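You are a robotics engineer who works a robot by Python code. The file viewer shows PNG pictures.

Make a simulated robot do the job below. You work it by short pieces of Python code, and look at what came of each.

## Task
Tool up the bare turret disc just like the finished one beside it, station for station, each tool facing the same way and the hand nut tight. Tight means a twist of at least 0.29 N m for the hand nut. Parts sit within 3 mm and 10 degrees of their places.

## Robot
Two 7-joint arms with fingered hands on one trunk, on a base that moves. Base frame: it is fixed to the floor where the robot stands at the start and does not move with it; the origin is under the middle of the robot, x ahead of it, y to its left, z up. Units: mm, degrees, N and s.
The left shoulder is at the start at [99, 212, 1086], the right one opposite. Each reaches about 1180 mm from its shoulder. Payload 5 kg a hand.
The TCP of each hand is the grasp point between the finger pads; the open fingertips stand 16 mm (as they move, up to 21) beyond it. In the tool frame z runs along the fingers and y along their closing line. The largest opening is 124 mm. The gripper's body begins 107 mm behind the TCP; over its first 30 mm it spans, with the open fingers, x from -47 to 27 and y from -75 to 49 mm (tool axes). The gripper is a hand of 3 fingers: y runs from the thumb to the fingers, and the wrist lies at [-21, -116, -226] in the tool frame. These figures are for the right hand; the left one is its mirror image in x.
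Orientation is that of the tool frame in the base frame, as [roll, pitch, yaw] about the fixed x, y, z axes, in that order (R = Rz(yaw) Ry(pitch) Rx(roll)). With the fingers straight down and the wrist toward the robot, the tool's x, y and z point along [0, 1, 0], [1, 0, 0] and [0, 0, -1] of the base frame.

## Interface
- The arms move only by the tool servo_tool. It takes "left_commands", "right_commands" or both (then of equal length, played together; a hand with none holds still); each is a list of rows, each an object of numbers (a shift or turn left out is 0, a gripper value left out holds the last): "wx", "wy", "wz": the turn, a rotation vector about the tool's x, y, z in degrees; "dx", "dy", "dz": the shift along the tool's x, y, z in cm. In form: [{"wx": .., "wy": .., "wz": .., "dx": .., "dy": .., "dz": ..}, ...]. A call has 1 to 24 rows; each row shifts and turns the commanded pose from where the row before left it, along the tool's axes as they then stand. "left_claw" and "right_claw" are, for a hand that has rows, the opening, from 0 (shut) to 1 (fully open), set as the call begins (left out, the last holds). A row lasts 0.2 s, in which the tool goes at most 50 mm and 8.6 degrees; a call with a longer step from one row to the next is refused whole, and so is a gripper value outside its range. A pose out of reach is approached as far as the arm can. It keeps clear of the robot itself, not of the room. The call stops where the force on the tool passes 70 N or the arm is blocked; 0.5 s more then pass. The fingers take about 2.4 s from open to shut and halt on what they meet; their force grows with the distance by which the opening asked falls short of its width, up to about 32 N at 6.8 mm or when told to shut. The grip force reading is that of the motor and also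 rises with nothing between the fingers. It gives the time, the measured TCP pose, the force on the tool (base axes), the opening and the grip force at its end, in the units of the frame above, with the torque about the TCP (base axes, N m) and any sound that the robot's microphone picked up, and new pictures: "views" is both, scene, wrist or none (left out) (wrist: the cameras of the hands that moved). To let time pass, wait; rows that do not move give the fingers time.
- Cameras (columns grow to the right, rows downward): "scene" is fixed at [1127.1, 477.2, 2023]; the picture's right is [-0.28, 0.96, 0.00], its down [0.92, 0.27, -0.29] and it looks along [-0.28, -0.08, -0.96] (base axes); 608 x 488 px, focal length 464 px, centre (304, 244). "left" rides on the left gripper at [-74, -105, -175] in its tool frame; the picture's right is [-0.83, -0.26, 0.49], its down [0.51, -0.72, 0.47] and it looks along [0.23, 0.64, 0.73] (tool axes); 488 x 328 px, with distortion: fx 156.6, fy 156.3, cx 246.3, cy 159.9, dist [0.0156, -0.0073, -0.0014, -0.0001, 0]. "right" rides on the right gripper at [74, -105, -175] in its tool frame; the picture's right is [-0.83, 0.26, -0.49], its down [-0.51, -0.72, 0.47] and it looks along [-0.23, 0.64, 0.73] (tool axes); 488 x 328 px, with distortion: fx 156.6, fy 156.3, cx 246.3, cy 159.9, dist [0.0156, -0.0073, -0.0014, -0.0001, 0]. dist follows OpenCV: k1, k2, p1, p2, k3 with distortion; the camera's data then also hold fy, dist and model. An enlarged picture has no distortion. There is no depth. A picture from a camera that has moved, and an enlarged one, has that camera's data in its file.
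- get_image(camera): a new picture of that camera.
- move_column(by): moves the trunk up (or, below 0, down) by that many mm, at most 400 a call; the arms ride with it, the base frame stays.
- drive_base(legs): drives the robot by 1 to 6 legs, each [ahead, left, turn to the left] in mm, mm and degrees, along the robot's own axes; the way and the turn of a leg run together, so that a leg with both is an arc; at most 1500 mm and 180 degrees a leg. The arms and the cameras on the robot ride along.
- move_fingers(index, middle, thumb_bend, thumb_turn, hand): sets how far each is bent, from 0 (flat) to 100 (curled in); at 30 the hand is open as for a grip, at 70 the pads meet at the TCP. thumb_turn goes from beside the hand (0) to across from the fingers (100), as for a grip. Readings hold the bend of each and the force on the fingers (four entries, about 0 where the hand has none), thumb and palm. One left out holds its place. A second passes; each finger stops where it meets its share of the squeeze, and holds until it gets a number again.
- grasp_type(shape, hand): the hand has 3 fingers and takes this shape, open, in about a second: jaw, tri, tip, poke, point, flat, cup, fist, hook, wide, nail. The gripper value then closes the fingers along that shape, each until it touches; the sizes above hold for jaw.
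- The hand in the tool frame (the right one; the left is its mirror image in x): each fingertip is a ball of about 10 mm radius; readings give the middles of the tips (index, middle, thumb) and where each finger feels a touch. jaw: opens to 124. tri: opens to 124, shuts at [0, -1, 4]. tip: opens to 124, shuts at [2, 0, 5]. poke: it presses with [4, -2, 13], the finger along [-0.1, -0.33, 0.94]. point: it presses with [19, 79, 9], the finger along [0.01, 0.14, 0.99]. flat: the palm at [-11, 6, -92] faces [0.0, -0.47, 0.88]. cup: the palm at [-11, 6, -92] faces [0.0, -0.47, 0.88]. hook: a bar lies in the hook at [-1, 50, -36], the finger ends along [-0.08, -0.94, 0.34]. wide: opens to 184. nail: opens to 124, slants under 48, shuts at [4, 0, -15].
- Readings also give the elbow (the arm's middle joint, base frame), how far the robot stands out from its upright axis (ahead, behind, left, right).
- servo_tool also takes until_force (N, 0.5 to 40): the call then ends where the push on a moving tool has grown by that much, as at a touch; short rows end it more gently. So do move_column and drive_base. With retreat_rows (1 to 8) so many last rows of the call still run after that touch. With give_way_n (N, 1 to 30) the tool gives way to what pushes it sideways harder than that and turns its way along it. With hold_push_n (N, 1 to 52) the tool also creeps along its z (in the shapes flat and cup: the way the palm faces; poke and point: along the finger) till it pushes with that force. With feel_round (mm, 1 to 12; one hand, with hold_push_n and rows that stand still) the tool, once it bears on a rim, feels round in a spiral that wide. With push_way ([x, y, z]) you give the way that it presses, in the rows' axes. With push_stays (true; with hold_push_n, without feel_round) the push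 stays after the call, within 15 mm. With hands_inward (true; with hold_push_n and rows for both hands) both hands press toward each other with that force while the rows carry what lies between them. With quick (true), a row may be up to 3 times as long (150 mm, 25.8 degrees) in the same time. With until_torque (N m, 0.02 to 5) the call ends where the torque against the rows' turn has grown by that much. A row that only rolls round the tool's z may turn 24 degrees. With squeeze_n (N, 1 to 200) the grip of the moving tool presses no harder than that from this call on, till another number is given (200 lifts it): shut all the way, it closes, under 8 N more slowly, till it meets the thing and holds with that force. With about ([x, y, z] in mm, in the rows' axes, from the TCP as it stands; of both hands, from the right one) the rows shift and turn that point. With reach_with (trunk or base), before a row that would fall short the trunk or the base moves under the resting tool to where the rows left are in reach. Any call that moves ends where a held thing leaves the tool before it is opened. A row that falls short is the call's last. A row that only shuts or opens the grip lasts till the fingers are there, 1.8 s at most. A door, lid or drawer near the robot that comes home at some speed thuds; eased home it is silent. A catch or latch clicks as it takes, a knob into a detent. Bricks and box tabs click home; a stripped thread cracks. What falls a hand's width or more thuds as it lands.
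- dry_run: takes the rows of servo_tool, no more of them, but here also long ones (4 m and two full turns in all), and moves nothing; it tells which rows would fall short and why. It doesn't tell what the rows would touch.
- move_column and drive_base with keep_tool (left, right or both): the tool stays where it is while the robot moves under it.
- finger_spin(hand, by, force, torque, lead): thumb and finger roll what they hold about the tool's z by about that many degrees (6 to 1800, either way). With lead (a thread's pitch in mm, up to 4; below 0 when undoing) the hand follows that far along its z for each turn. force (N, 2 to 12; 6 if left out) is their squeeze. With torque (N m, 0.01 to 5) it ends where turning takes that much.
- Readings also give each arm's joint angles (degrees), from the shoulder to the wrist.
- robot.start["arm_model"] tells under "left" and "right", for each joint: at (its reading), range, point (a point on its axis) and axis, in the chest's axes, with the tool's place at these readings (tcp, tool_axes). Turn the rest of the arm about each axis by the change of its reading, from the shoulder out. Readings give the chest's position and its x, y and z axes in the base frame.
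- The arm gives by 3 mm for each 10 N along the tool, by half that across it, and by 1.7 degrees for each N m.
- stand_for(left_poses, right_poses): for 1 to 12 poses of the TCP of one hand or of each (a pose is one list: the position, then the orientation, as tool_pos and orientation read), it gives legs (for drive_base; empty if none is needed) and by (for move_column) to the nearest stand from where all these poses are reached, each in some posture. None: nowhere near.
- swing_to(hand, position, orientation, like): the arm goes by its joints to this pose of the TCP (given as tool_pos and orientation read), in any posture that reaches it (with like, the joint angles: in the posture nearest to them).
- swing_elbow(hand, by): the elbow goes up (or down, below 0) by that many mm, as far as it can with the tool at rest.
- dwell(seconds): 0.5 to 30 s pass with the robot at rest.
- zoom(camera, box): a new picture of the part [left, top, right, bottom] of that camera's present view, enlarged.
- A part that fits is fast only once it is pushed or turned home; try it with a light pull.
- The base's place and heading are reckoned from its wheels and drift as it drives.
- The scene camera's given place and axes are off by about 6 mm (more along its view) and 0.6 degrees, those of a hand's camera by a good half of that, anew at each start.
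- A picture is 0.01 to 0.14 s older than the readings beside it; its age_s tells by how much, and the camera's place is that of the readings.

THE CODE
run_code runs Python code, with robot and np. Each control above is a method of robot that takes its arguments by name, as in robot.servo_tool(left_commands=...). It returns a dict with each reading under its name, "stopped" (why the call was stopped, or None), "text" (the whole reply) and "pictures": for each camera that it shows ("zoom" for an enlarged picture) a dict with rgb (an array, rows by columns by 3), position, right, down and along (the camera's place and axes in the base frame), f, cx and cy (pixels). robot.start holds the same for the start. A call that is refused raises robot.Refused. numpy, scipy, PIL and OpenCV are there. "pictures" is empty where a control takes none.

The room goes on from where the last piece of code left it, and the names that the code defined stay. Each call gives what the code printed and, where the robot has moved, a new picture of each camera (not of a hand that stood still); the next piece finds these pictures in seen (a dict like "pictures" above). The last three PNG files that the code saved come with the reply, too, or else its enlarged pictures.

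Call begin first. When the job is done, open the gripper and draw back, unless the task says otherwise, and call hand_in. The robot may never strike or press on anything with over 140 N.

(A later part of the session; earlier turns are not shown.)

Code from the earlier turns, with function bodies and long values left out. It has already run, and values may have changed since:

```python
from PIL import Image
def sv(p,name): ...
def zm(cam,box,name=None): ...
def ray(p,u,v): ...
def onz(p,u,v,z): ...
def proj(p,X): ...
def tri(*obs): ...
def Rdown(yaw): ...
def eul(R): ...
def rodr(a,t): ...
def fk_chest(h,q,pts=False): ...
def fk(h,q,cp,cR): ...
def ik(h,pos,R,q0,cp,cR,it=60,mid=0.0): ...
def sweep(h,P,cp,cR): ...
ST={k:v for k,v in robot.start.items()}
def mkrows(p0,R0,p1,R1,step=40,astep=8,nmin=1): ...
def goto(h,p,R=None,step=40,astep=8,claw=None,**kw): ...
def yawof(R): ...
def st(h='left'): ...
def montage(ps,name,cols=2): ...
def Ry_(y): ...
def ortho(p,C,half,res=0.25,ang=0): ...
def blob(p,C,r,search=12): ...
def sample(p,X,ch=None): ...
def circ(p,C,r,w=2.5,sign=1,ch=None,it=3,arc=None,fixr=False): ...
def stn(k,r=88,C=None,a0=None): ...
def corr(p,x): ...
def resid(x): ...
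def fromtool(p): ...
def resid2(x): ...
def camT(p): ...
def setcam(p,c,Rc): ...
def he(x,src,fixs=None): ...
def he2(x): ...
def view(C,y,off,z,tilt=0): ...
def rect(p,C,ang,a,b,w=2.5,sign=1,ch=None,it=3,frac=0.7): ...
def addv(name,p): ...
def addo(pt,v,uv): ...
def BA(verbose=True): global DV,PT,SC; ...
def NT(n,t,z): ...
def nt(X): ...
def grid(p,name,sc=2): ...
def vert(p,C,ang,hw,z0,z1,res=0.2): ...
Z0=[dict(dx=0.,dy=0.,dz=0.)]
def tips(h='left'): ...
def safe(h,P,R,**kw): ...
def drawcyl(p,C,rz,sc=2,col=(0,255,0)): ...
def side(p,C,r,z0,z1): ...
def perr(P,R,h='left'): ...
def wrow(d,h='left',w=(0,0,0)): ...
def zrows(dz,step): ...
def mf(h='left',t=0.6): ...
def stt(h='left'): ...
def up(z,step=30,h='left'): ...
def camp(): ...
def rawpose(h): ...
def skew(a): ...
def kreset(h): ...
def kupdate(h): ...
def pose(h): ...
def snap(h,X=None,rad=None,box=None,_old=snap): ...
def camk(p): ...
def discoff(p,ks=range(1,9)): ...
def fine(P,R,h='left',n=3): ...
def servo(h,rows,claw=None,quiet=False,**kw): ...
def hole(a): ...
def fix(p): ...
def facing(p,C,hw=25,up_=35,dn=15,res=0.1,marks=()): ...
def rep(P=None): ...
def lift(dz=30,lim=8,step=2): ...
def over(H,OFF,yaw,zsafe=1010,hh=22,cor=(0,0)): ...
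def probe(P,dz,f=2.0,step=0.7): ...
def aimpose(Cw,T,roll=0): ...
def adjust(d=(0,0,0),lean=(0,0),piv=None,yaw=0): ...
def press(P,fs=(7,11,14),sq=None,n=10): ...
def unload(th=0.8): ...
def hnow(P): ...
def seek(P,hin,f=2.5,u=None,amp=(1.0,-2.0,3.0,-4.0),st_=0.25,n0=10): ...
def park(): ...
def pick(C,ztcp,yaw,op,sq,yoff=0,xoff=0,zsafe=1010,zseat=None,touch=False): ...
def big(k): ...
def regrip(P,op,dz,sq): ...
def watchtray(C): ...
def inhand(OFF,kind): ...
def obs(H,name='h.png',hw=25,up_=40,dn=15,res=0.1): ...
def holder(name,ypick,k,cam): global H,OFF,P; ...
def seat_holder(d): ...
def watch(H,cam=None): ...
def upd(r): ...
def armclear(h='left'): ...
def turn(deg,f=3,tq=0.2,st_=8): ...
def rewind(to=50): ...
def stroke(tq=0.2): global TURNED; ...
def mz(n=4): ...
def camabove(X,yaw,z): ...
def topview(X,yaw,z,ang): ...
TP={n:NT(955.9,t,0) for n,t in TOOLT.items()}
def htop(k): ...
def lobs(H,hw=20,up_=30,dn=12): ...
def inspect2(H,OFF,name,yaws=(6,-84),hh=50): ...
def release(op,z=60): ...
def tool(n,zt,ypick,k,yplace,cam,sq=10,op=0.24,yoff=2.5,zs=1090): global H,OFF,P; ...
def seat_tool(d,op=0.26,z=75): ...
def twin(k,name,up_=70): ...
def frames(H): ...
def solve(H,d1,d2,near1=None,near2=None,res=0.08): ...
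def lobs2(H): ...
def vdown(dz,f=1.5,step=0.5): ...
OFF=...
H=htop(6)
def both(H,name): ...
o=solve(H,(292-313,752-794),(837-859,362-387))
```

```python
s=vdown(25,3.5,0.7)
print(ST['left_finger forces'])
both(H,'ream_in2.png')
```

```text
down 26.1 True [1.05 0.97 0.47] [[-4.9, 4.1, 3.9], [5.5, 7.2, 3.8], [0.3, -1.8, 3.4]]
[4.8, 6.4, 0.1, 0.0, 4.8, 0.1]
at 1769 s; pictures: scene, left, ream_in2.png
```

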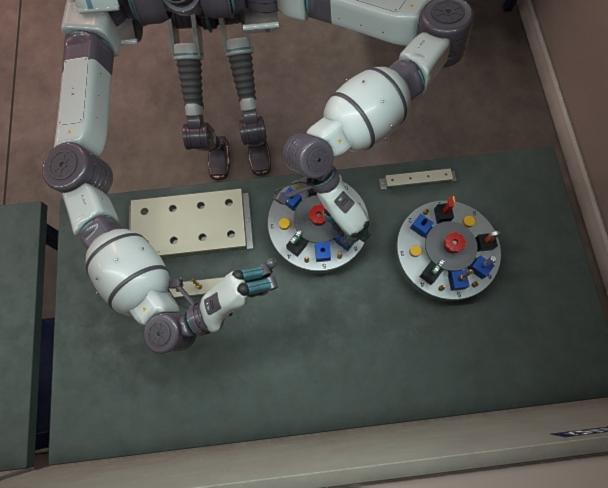

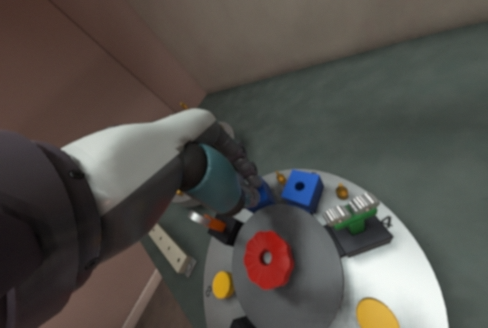

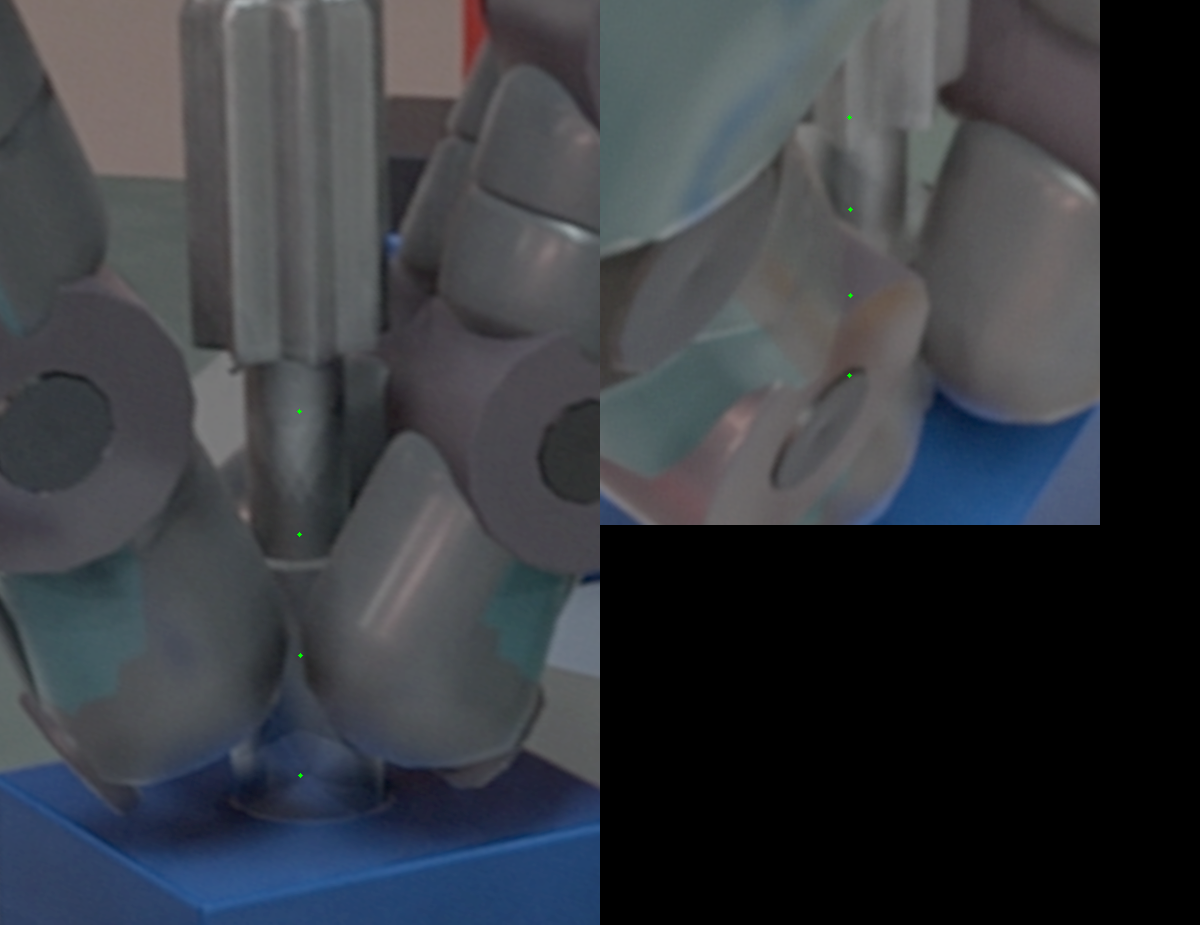

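```python
servo('left',[wrow([0,0,0.5])])
servo('left',Z0*6,0.28)
print(nt(mf()),ST.get('left_touch'),ST['left_finger forces'])
p,R=pose('left')
r=goto('left',p+[0,0,12],R,step=3,until_force=3)
print(r['stopped'],nt(mf()),ST.get('left_touch'))
both(H,'ream_in3.png')
```

```text
[-0.18  0.12  0.05] None [0.0, 0.0, 0.0, 0.0, 0.0, 0.1]
None [ 0.09 -0.2  -0.38] None
at 1774 s; pictures: scene, left, ream_in3.png
```

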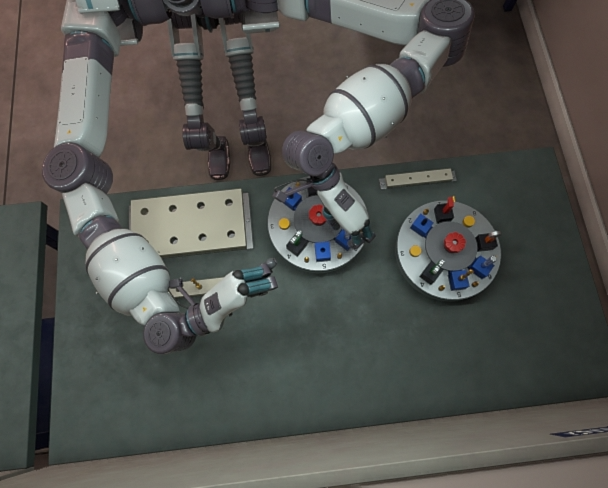

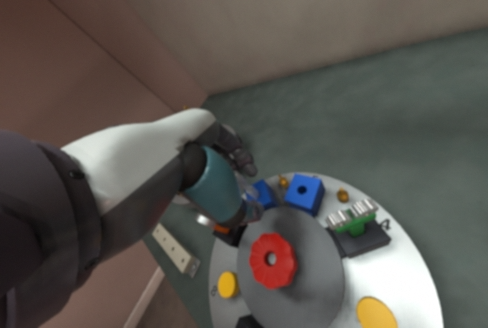

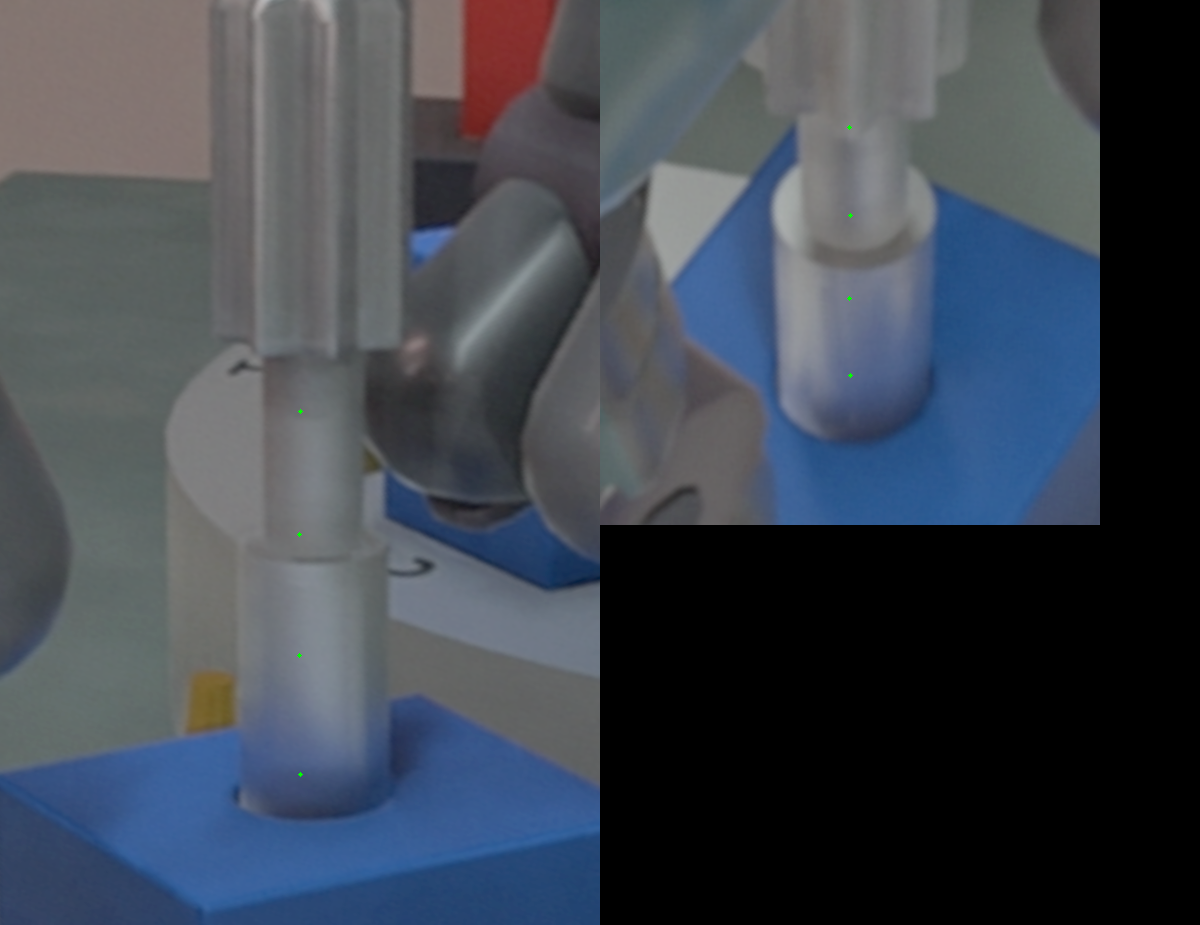

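```python
p,R=pose('left')
r=goto('left',p+[0,0,75],R,step=5,until_force=3)
print(r['stopped'],nt(mf()),ST.get('left_touch'))
if not r['stopped']:
    up(1110,20)
    montage(twin(6,None,up_=90),'ream_twin.png')
print(nt(pose('left')[0]), nt(TP['drill']) if len(TP['drill'])==3 else TP['drill'])
```

```text
None [-0.11 -0.13 -0.11] None
[ 885.02  130.96 1110.07] [ 955.9 -245.9    0. ]
at 1780 s; pictures: scene, left, ream_twin.png
```

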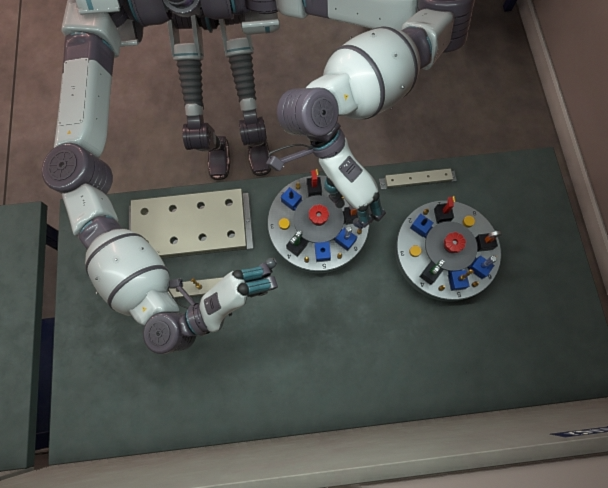

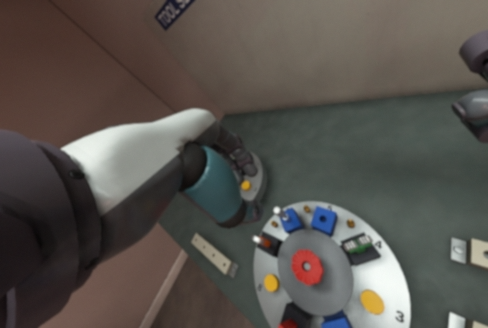

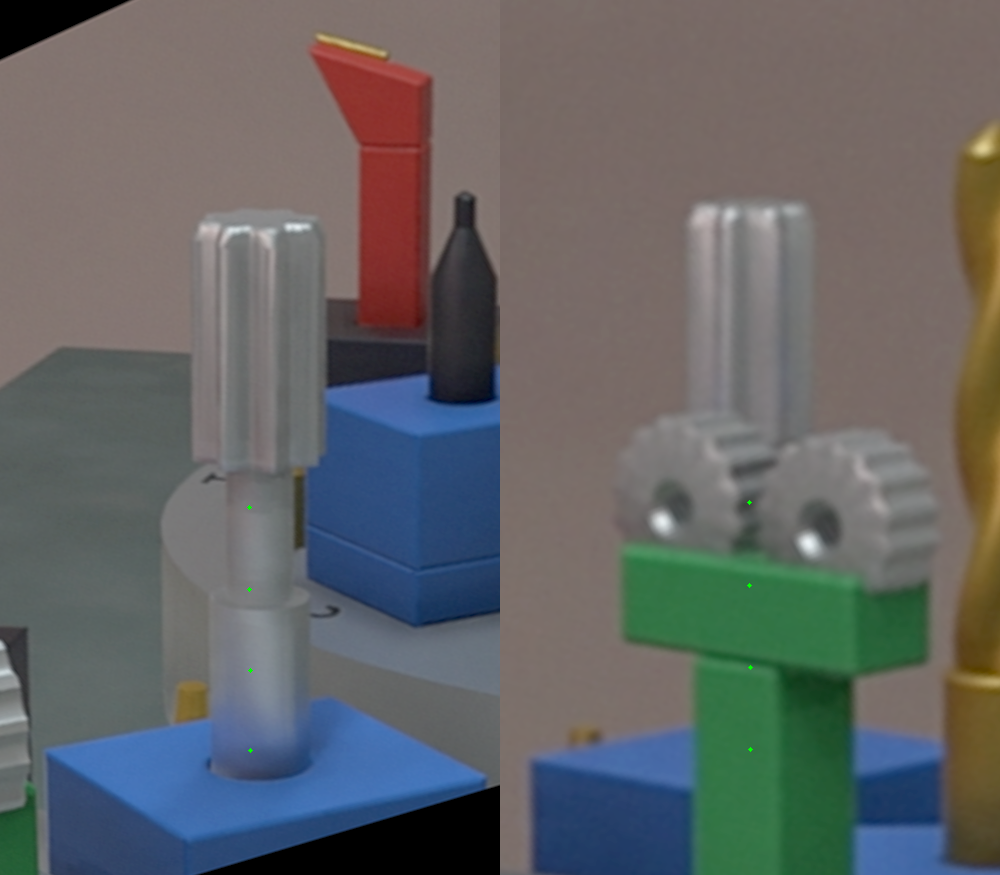

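```python
print(park())
print(safe('left',NT(850,60,1110),Ry_(-90)))
OFF=pick(TP['drill'],888,-90,0.24,8,yoff=2.5,zseat=867,zsafe=1110)
print(OFF)
```

```text
True
True
filter reset [-1.31 -0.55 -4.3 ] [0.01 0.22 0.1 ]
grip F [-0.33 -0.27  0.08] [ 0.15 -0.06  0.01] touch [[-5.6, 4.3, 5.0], [6.6, 3.6, 4.8], [-0.8, -3.8, 3.1]] [2.7, 3.5, 0.1, 0.0, 4.0, 0.0] open 2.4
[ 0.03  2.62 21.11]
at 1802 s; pictures: scene, right, left
```

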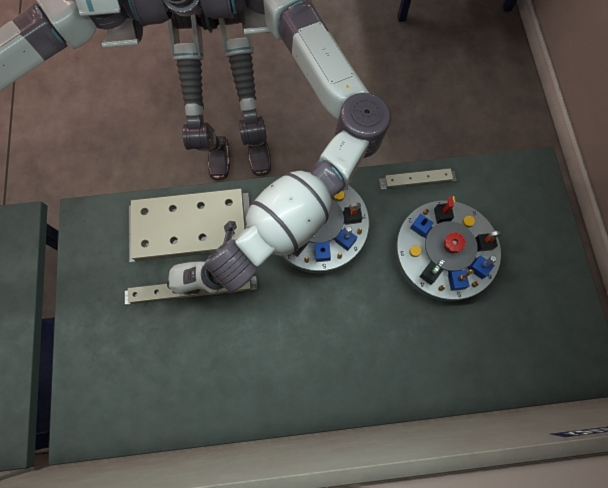

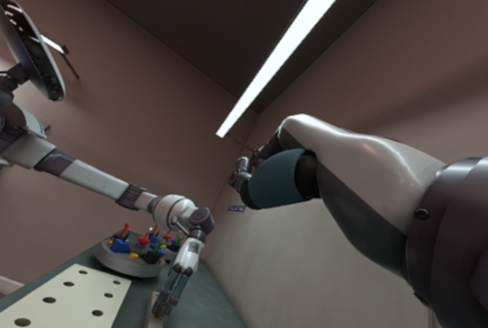

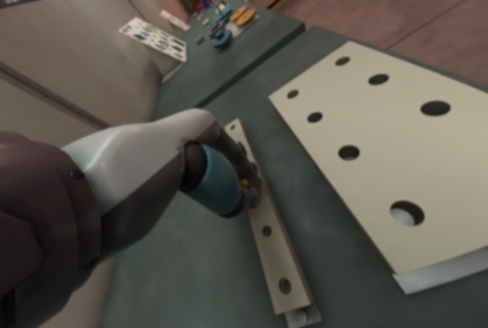

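```python
ok=lift(28,6)
if ok:
    up(1110,20)
    print(ST.get('left_touch'),ST['left_finger forces'])
    H=htop(5); P=over(H,OFF,0,1110,26)
    print(ST.get('left_touch'),ST['left_finger forces'], nt(H))
    print(watch(H,NT(985,-290,1070)))
    both(H,'drill_a.png')
```

```text
lifted; touch [[-5.1, 4.3, 4.2], [6.2, 5.0, 3.7], [0.1, -3.9, 2.6]] [3.9, 5.2, 0.0, 0.1, 6.5, 0.1] F [ 0.03  0.35 -0.75]
[[-4.5, 4.4, 3.5], [6.5, 5.3, 4.1], [-0.1, -3.7, 2.9]] [4.0, 5.2, 0.1, 0.1, 6.5, 0.1]
filter reset [ 4.51 -0.82 -1.3 ] [-0.08  0.18  0.  ]
[[-5.3, 4.7, 4.7], [5.8, 5.1, 5.9], [0.4, -4.3, 4.4]] [3.6, 4.9, 0.0, 0.1, 4.3, 0.0] [914.8   74.45 934.8 ]
True
at 1821 s; pictures: scene, right, left, drill_a.png
```

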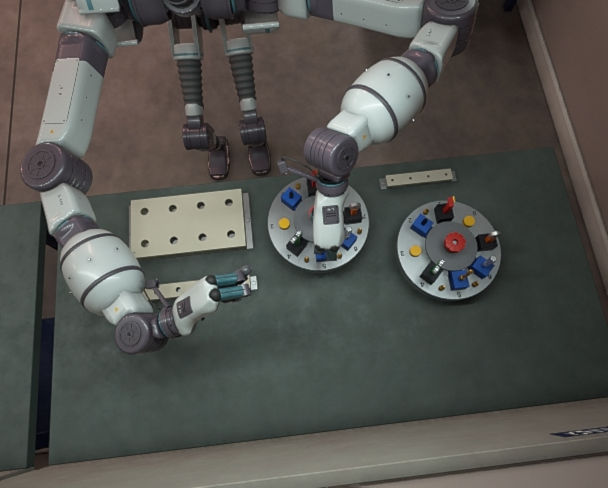

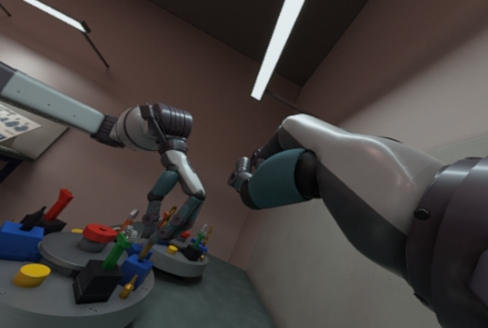

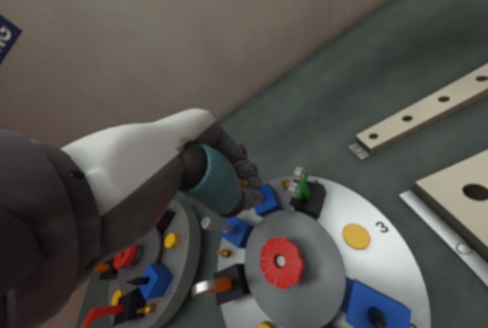

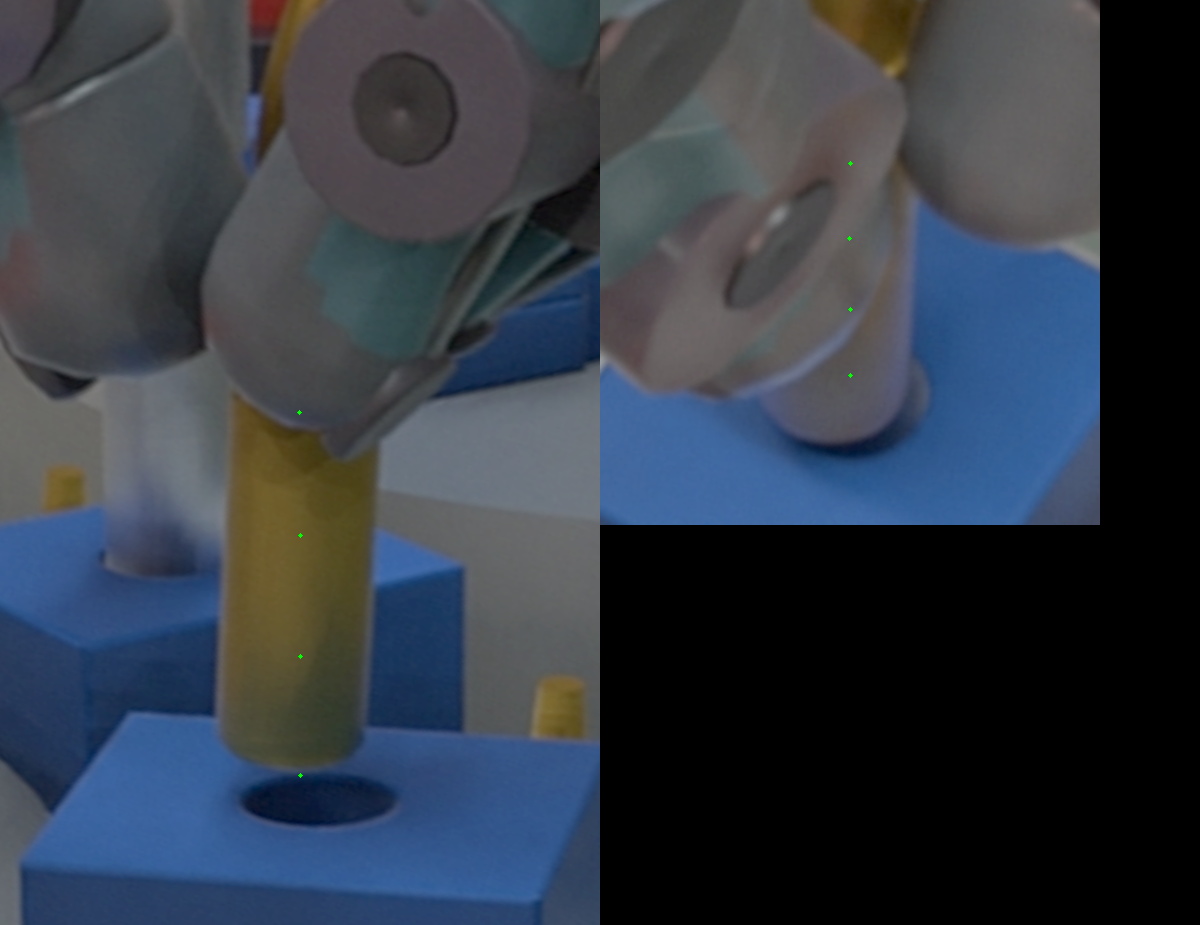

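```python
solve(H,(-29,-55),(-16,-8))
```

```text
offset [-2.36  0.03  4.51] resid [ 0.01  0.01 -0.   -0.01]
at 1821 s; pictures: none, as the robot has not moved
```

```python
a=snap('left',H+[0,0,40],45);q=camk(a);q['fixed']=True
im2=facing(q,H-[0,0,2.2],30,95,12,0.12,[H+[0,0,z-2.2] for z in range(0,120,10)])
im1=obs(H,None,hw=30,up_=115,dn=10,res=0.12)
montage([im1,im2],'drill_b.png')
```

```text
at 1821 s; pictures: drill_b.png
```

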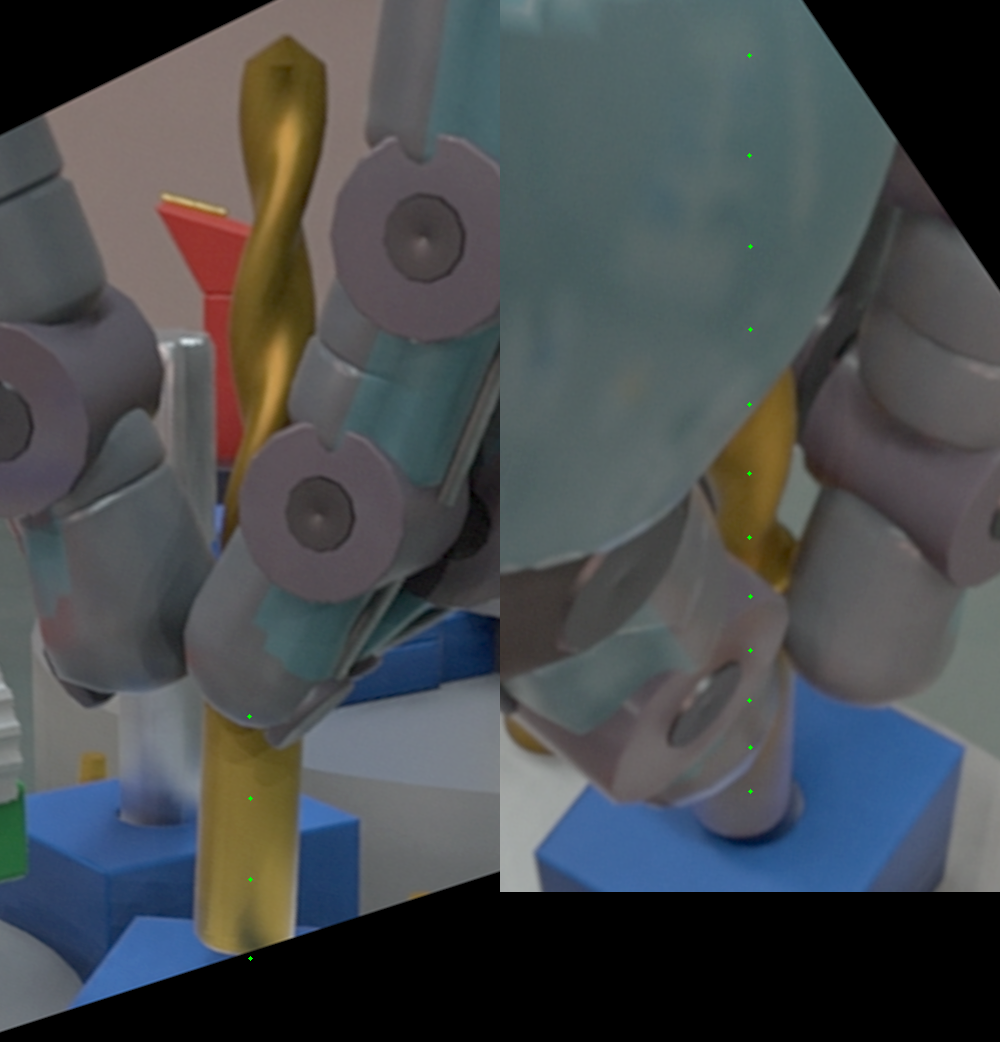

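```python
p,R=pose('left')
piv=R.T@(H+NT(-2.0,0,2.3)-p)
print(piv)
adjust((2.36,0,-2.0),(2.4,1.0),piv)
mf(t=1.0)
both(H,'drill_c.png')
```

```text
[-0.07  0.58 44.84]
at 1823 s; pictures: scene, drill_c.png
```

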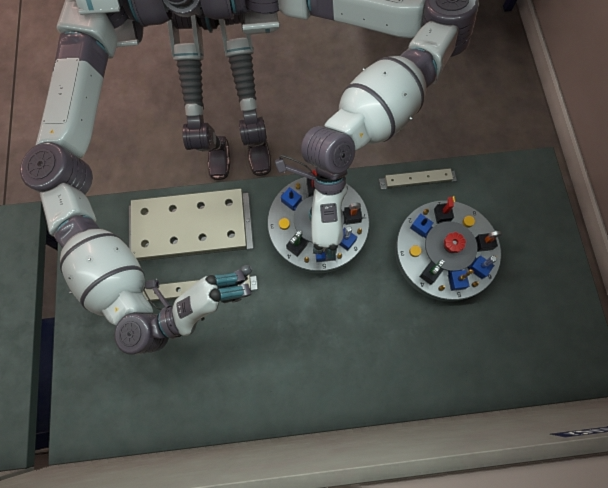

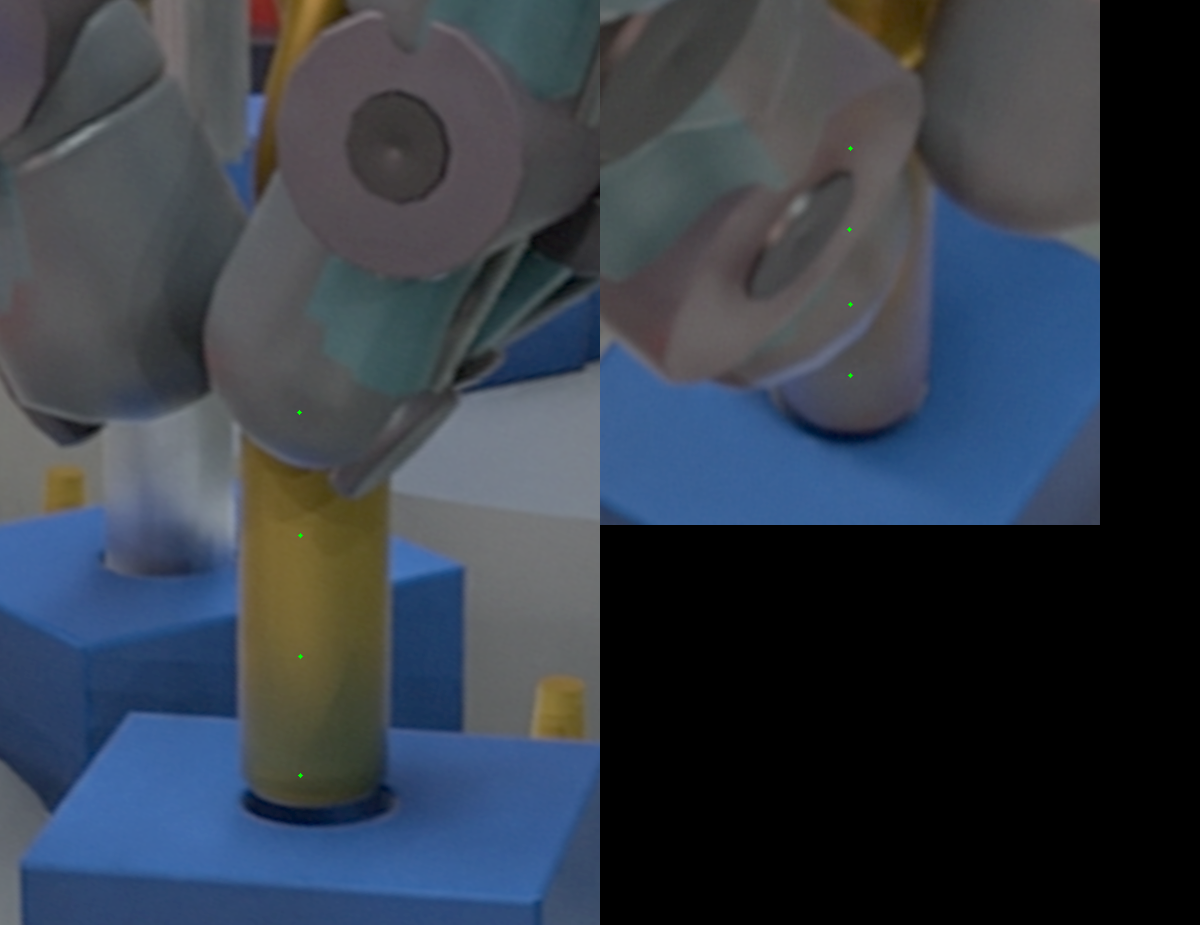

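```python
o=solve(H,(-5,-17),(3,-5))
adjust((-o[0],-o[1],0))
z0=pose('left')[0][2]
s=vdown(5,1.5,0.4)
both(H,'drill_d.png')
```

```text
offset [-0.33 -0.49  1.58] resid [-0.02 -0.01  0.    0.02]
down 4.9 False [-0.22 -0.08 -0.81] [[-4.9, 2.9, 4.6], [5.8, 5.0, 4.9], [-0.3, -4.0, 3.9]]
at 1827 s; pictures: scene, left, drill_d.png
```

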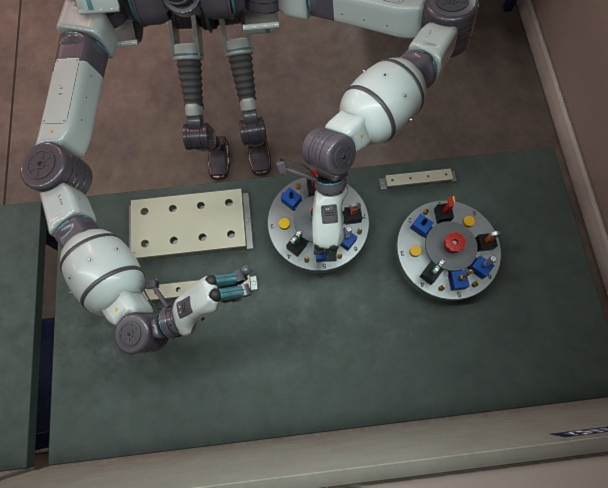

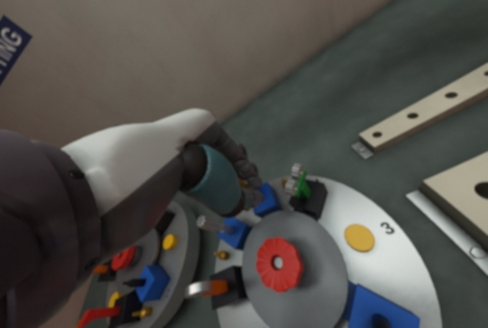

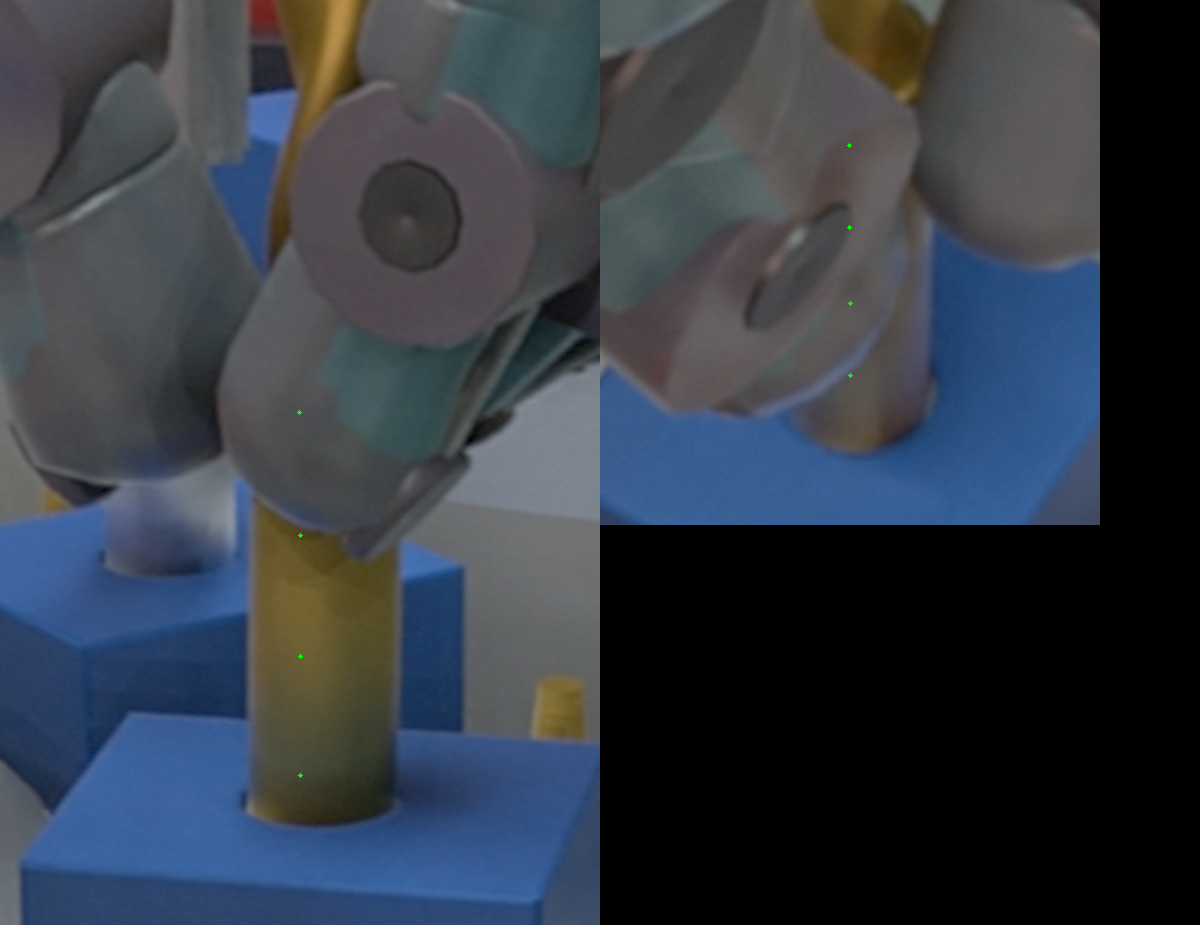

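```python
s=vdown(23,3.0,0.7)
a1=obs(H,None,hw=24,up_=62,dn=12,res=0.08)
d=z0-pose('left')[0][2]
if d>23:
    servo('left',[wrow([0,0,0.5])])
    servo('left',Z0*6,0.28)
    print(nt(mf()),ST.get('left_touch'),ST['left_finger forces'])
    p,R=pose('left')
    r=goto('left',p+[0,0,12],R,step=3,until_force=3)
    print(r['stopped'],nt(mf()),ST.get('left_touch'))
montage([a1,obs(H,None,hw=24,up_=62,dn=12,res=0.08)],'drill_e.png')
```

```text
down 24.9 True [-0.13  0.33  0.52] [[-4.6, 3.7, 3.9], [6.3, 4.5, 3.7], [-0.5, -4.3, 3.5]]
[-0.22 -0.04 -0.1 ] None [0.0, 0.0, 0.0, 0.0, 0.0, 0.0]
None [-0.09  0.08  0.17] None
at 1840 s; pictures: scene, left, drill_e.png
```

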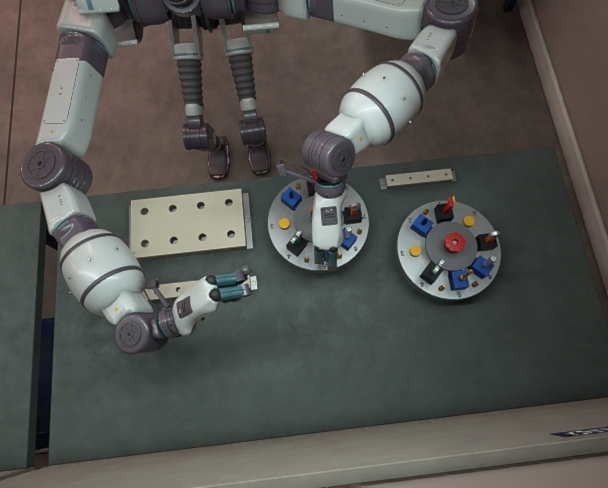

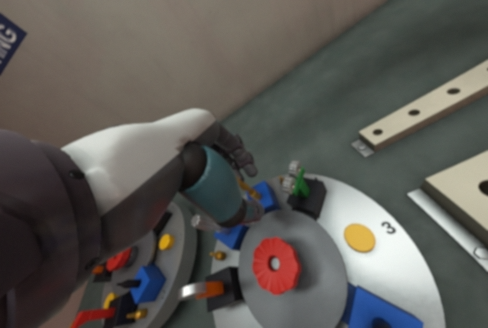

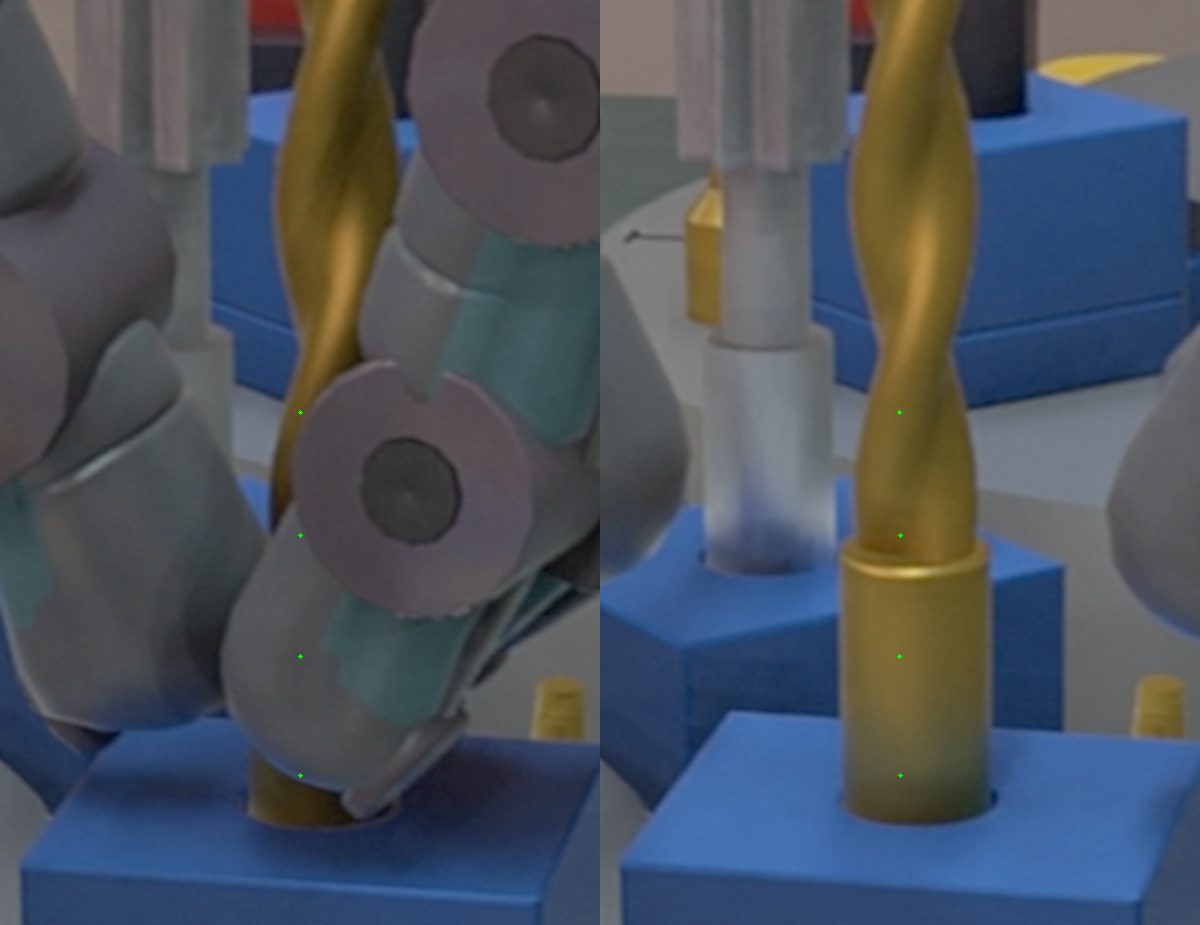

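```python
p,R=pose('left')
r=goto('left',p+[0,0,85],R,step=5,until_force=3)
print(r['stopped'],nt(mf()),ST.get('left_touch'))
if not r['stopped']:
    up(1130,20)
    montage(twin(5,None,up_=95),'drill_twin.png')
```

```text
None [ 0.29 -0.16  0.05] None
at 1846 s; pictures: scene, left, drill_twin.png
```

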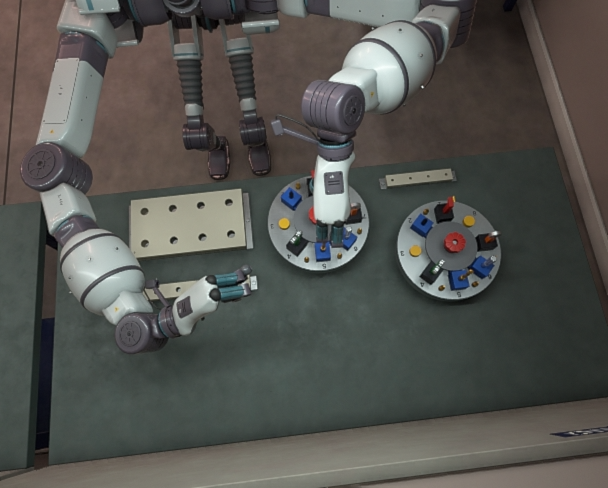

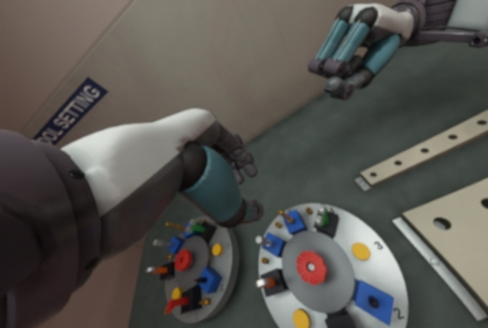

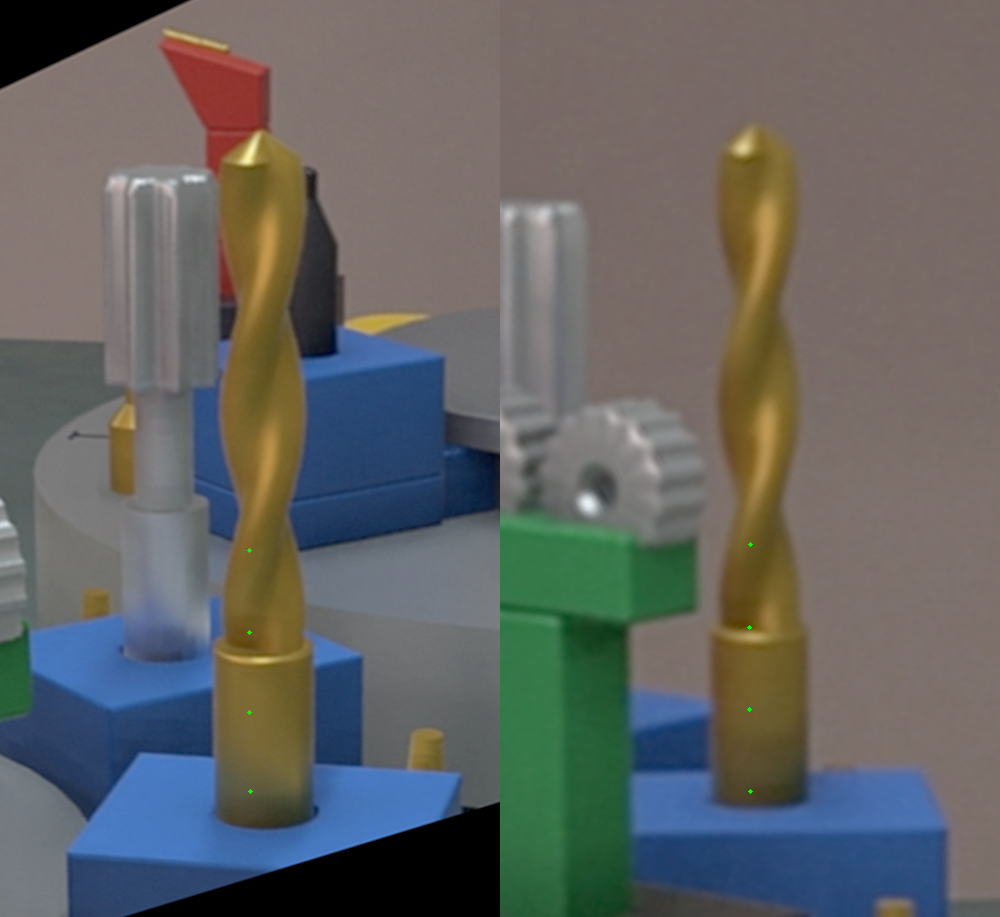

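```python
print(park())
print(safe('left',NT(620,330,1150),Ry_(0)))
a=snap('scene',box=[255,160,381,286]); b=snap('scene',box=[387,186,513,312])
montage([a,b],'final_cmp1.png')
print(a['rgb'].shape)
```

```text
filter reset [-4.06 -2.02  0.05] [ 0.08 -0.18 -0.29]
True
True
(488, 608, 3)
at 1852 s; pictures: scene, right, left, final_cmp1.png
```

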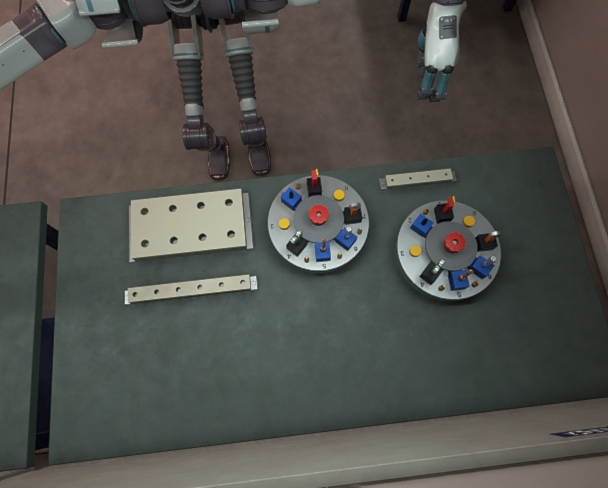

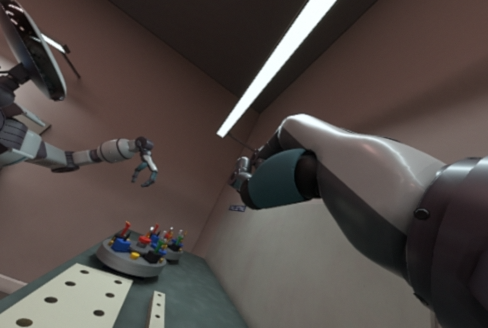

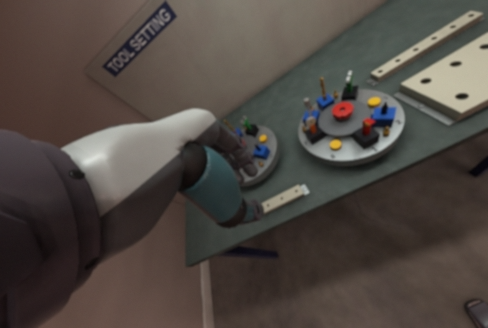

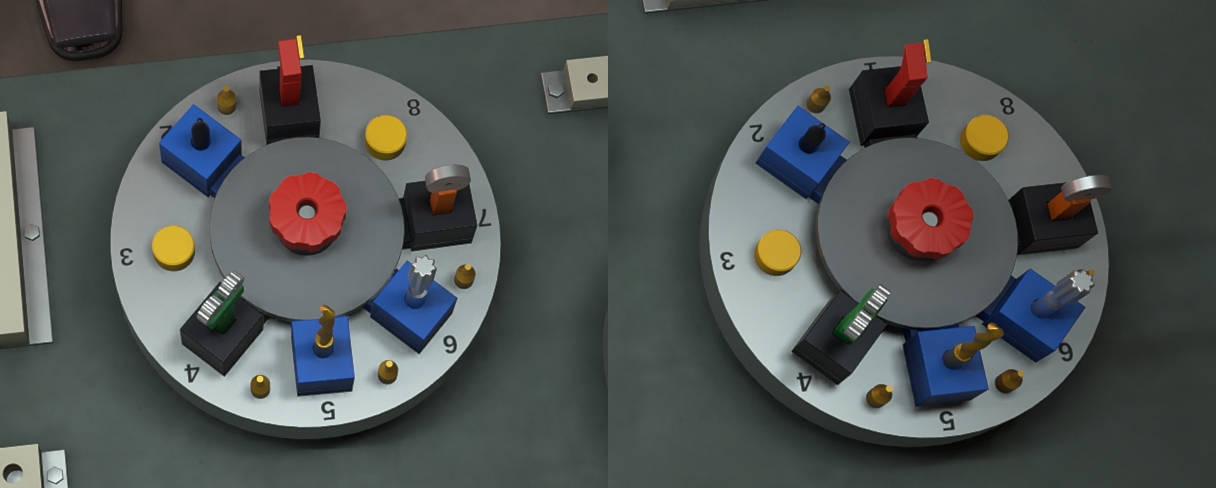

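```python
ims=[]
for C in (NT(826.8,74.45,0),NT(937.5,393.3,0)):
    ok=safe('left',C+NT(-90,150,1130),Ry_(0))
    fine(C+NT(-90,150,1130),Ry_(0),n=3)
    a=snap('left',C+[0,0,935],125)
    ims.append(a);print(ok,a['rgb'].shape)
montage([np.array(Image.fromarray(i['rgb']).resize((976,656),Image.LANCZOS)) for i in ims],'final_cmp2.png',1)
print(safe('left',NT(620,330,1150),Ry_(0)))
s0=robot.start['pictures']['scene']['rgb']; s1=robot.get_image(camera='scene')['pictures']['scene']['rgb']
montage([s0,s1],'final_cmp3.png')
```

```text
True (327, 488, 3)
True (327, 488, 3)
True
at 1863 s; pictures: scene, left, final_cmp2.png, final_cmp3.png
```

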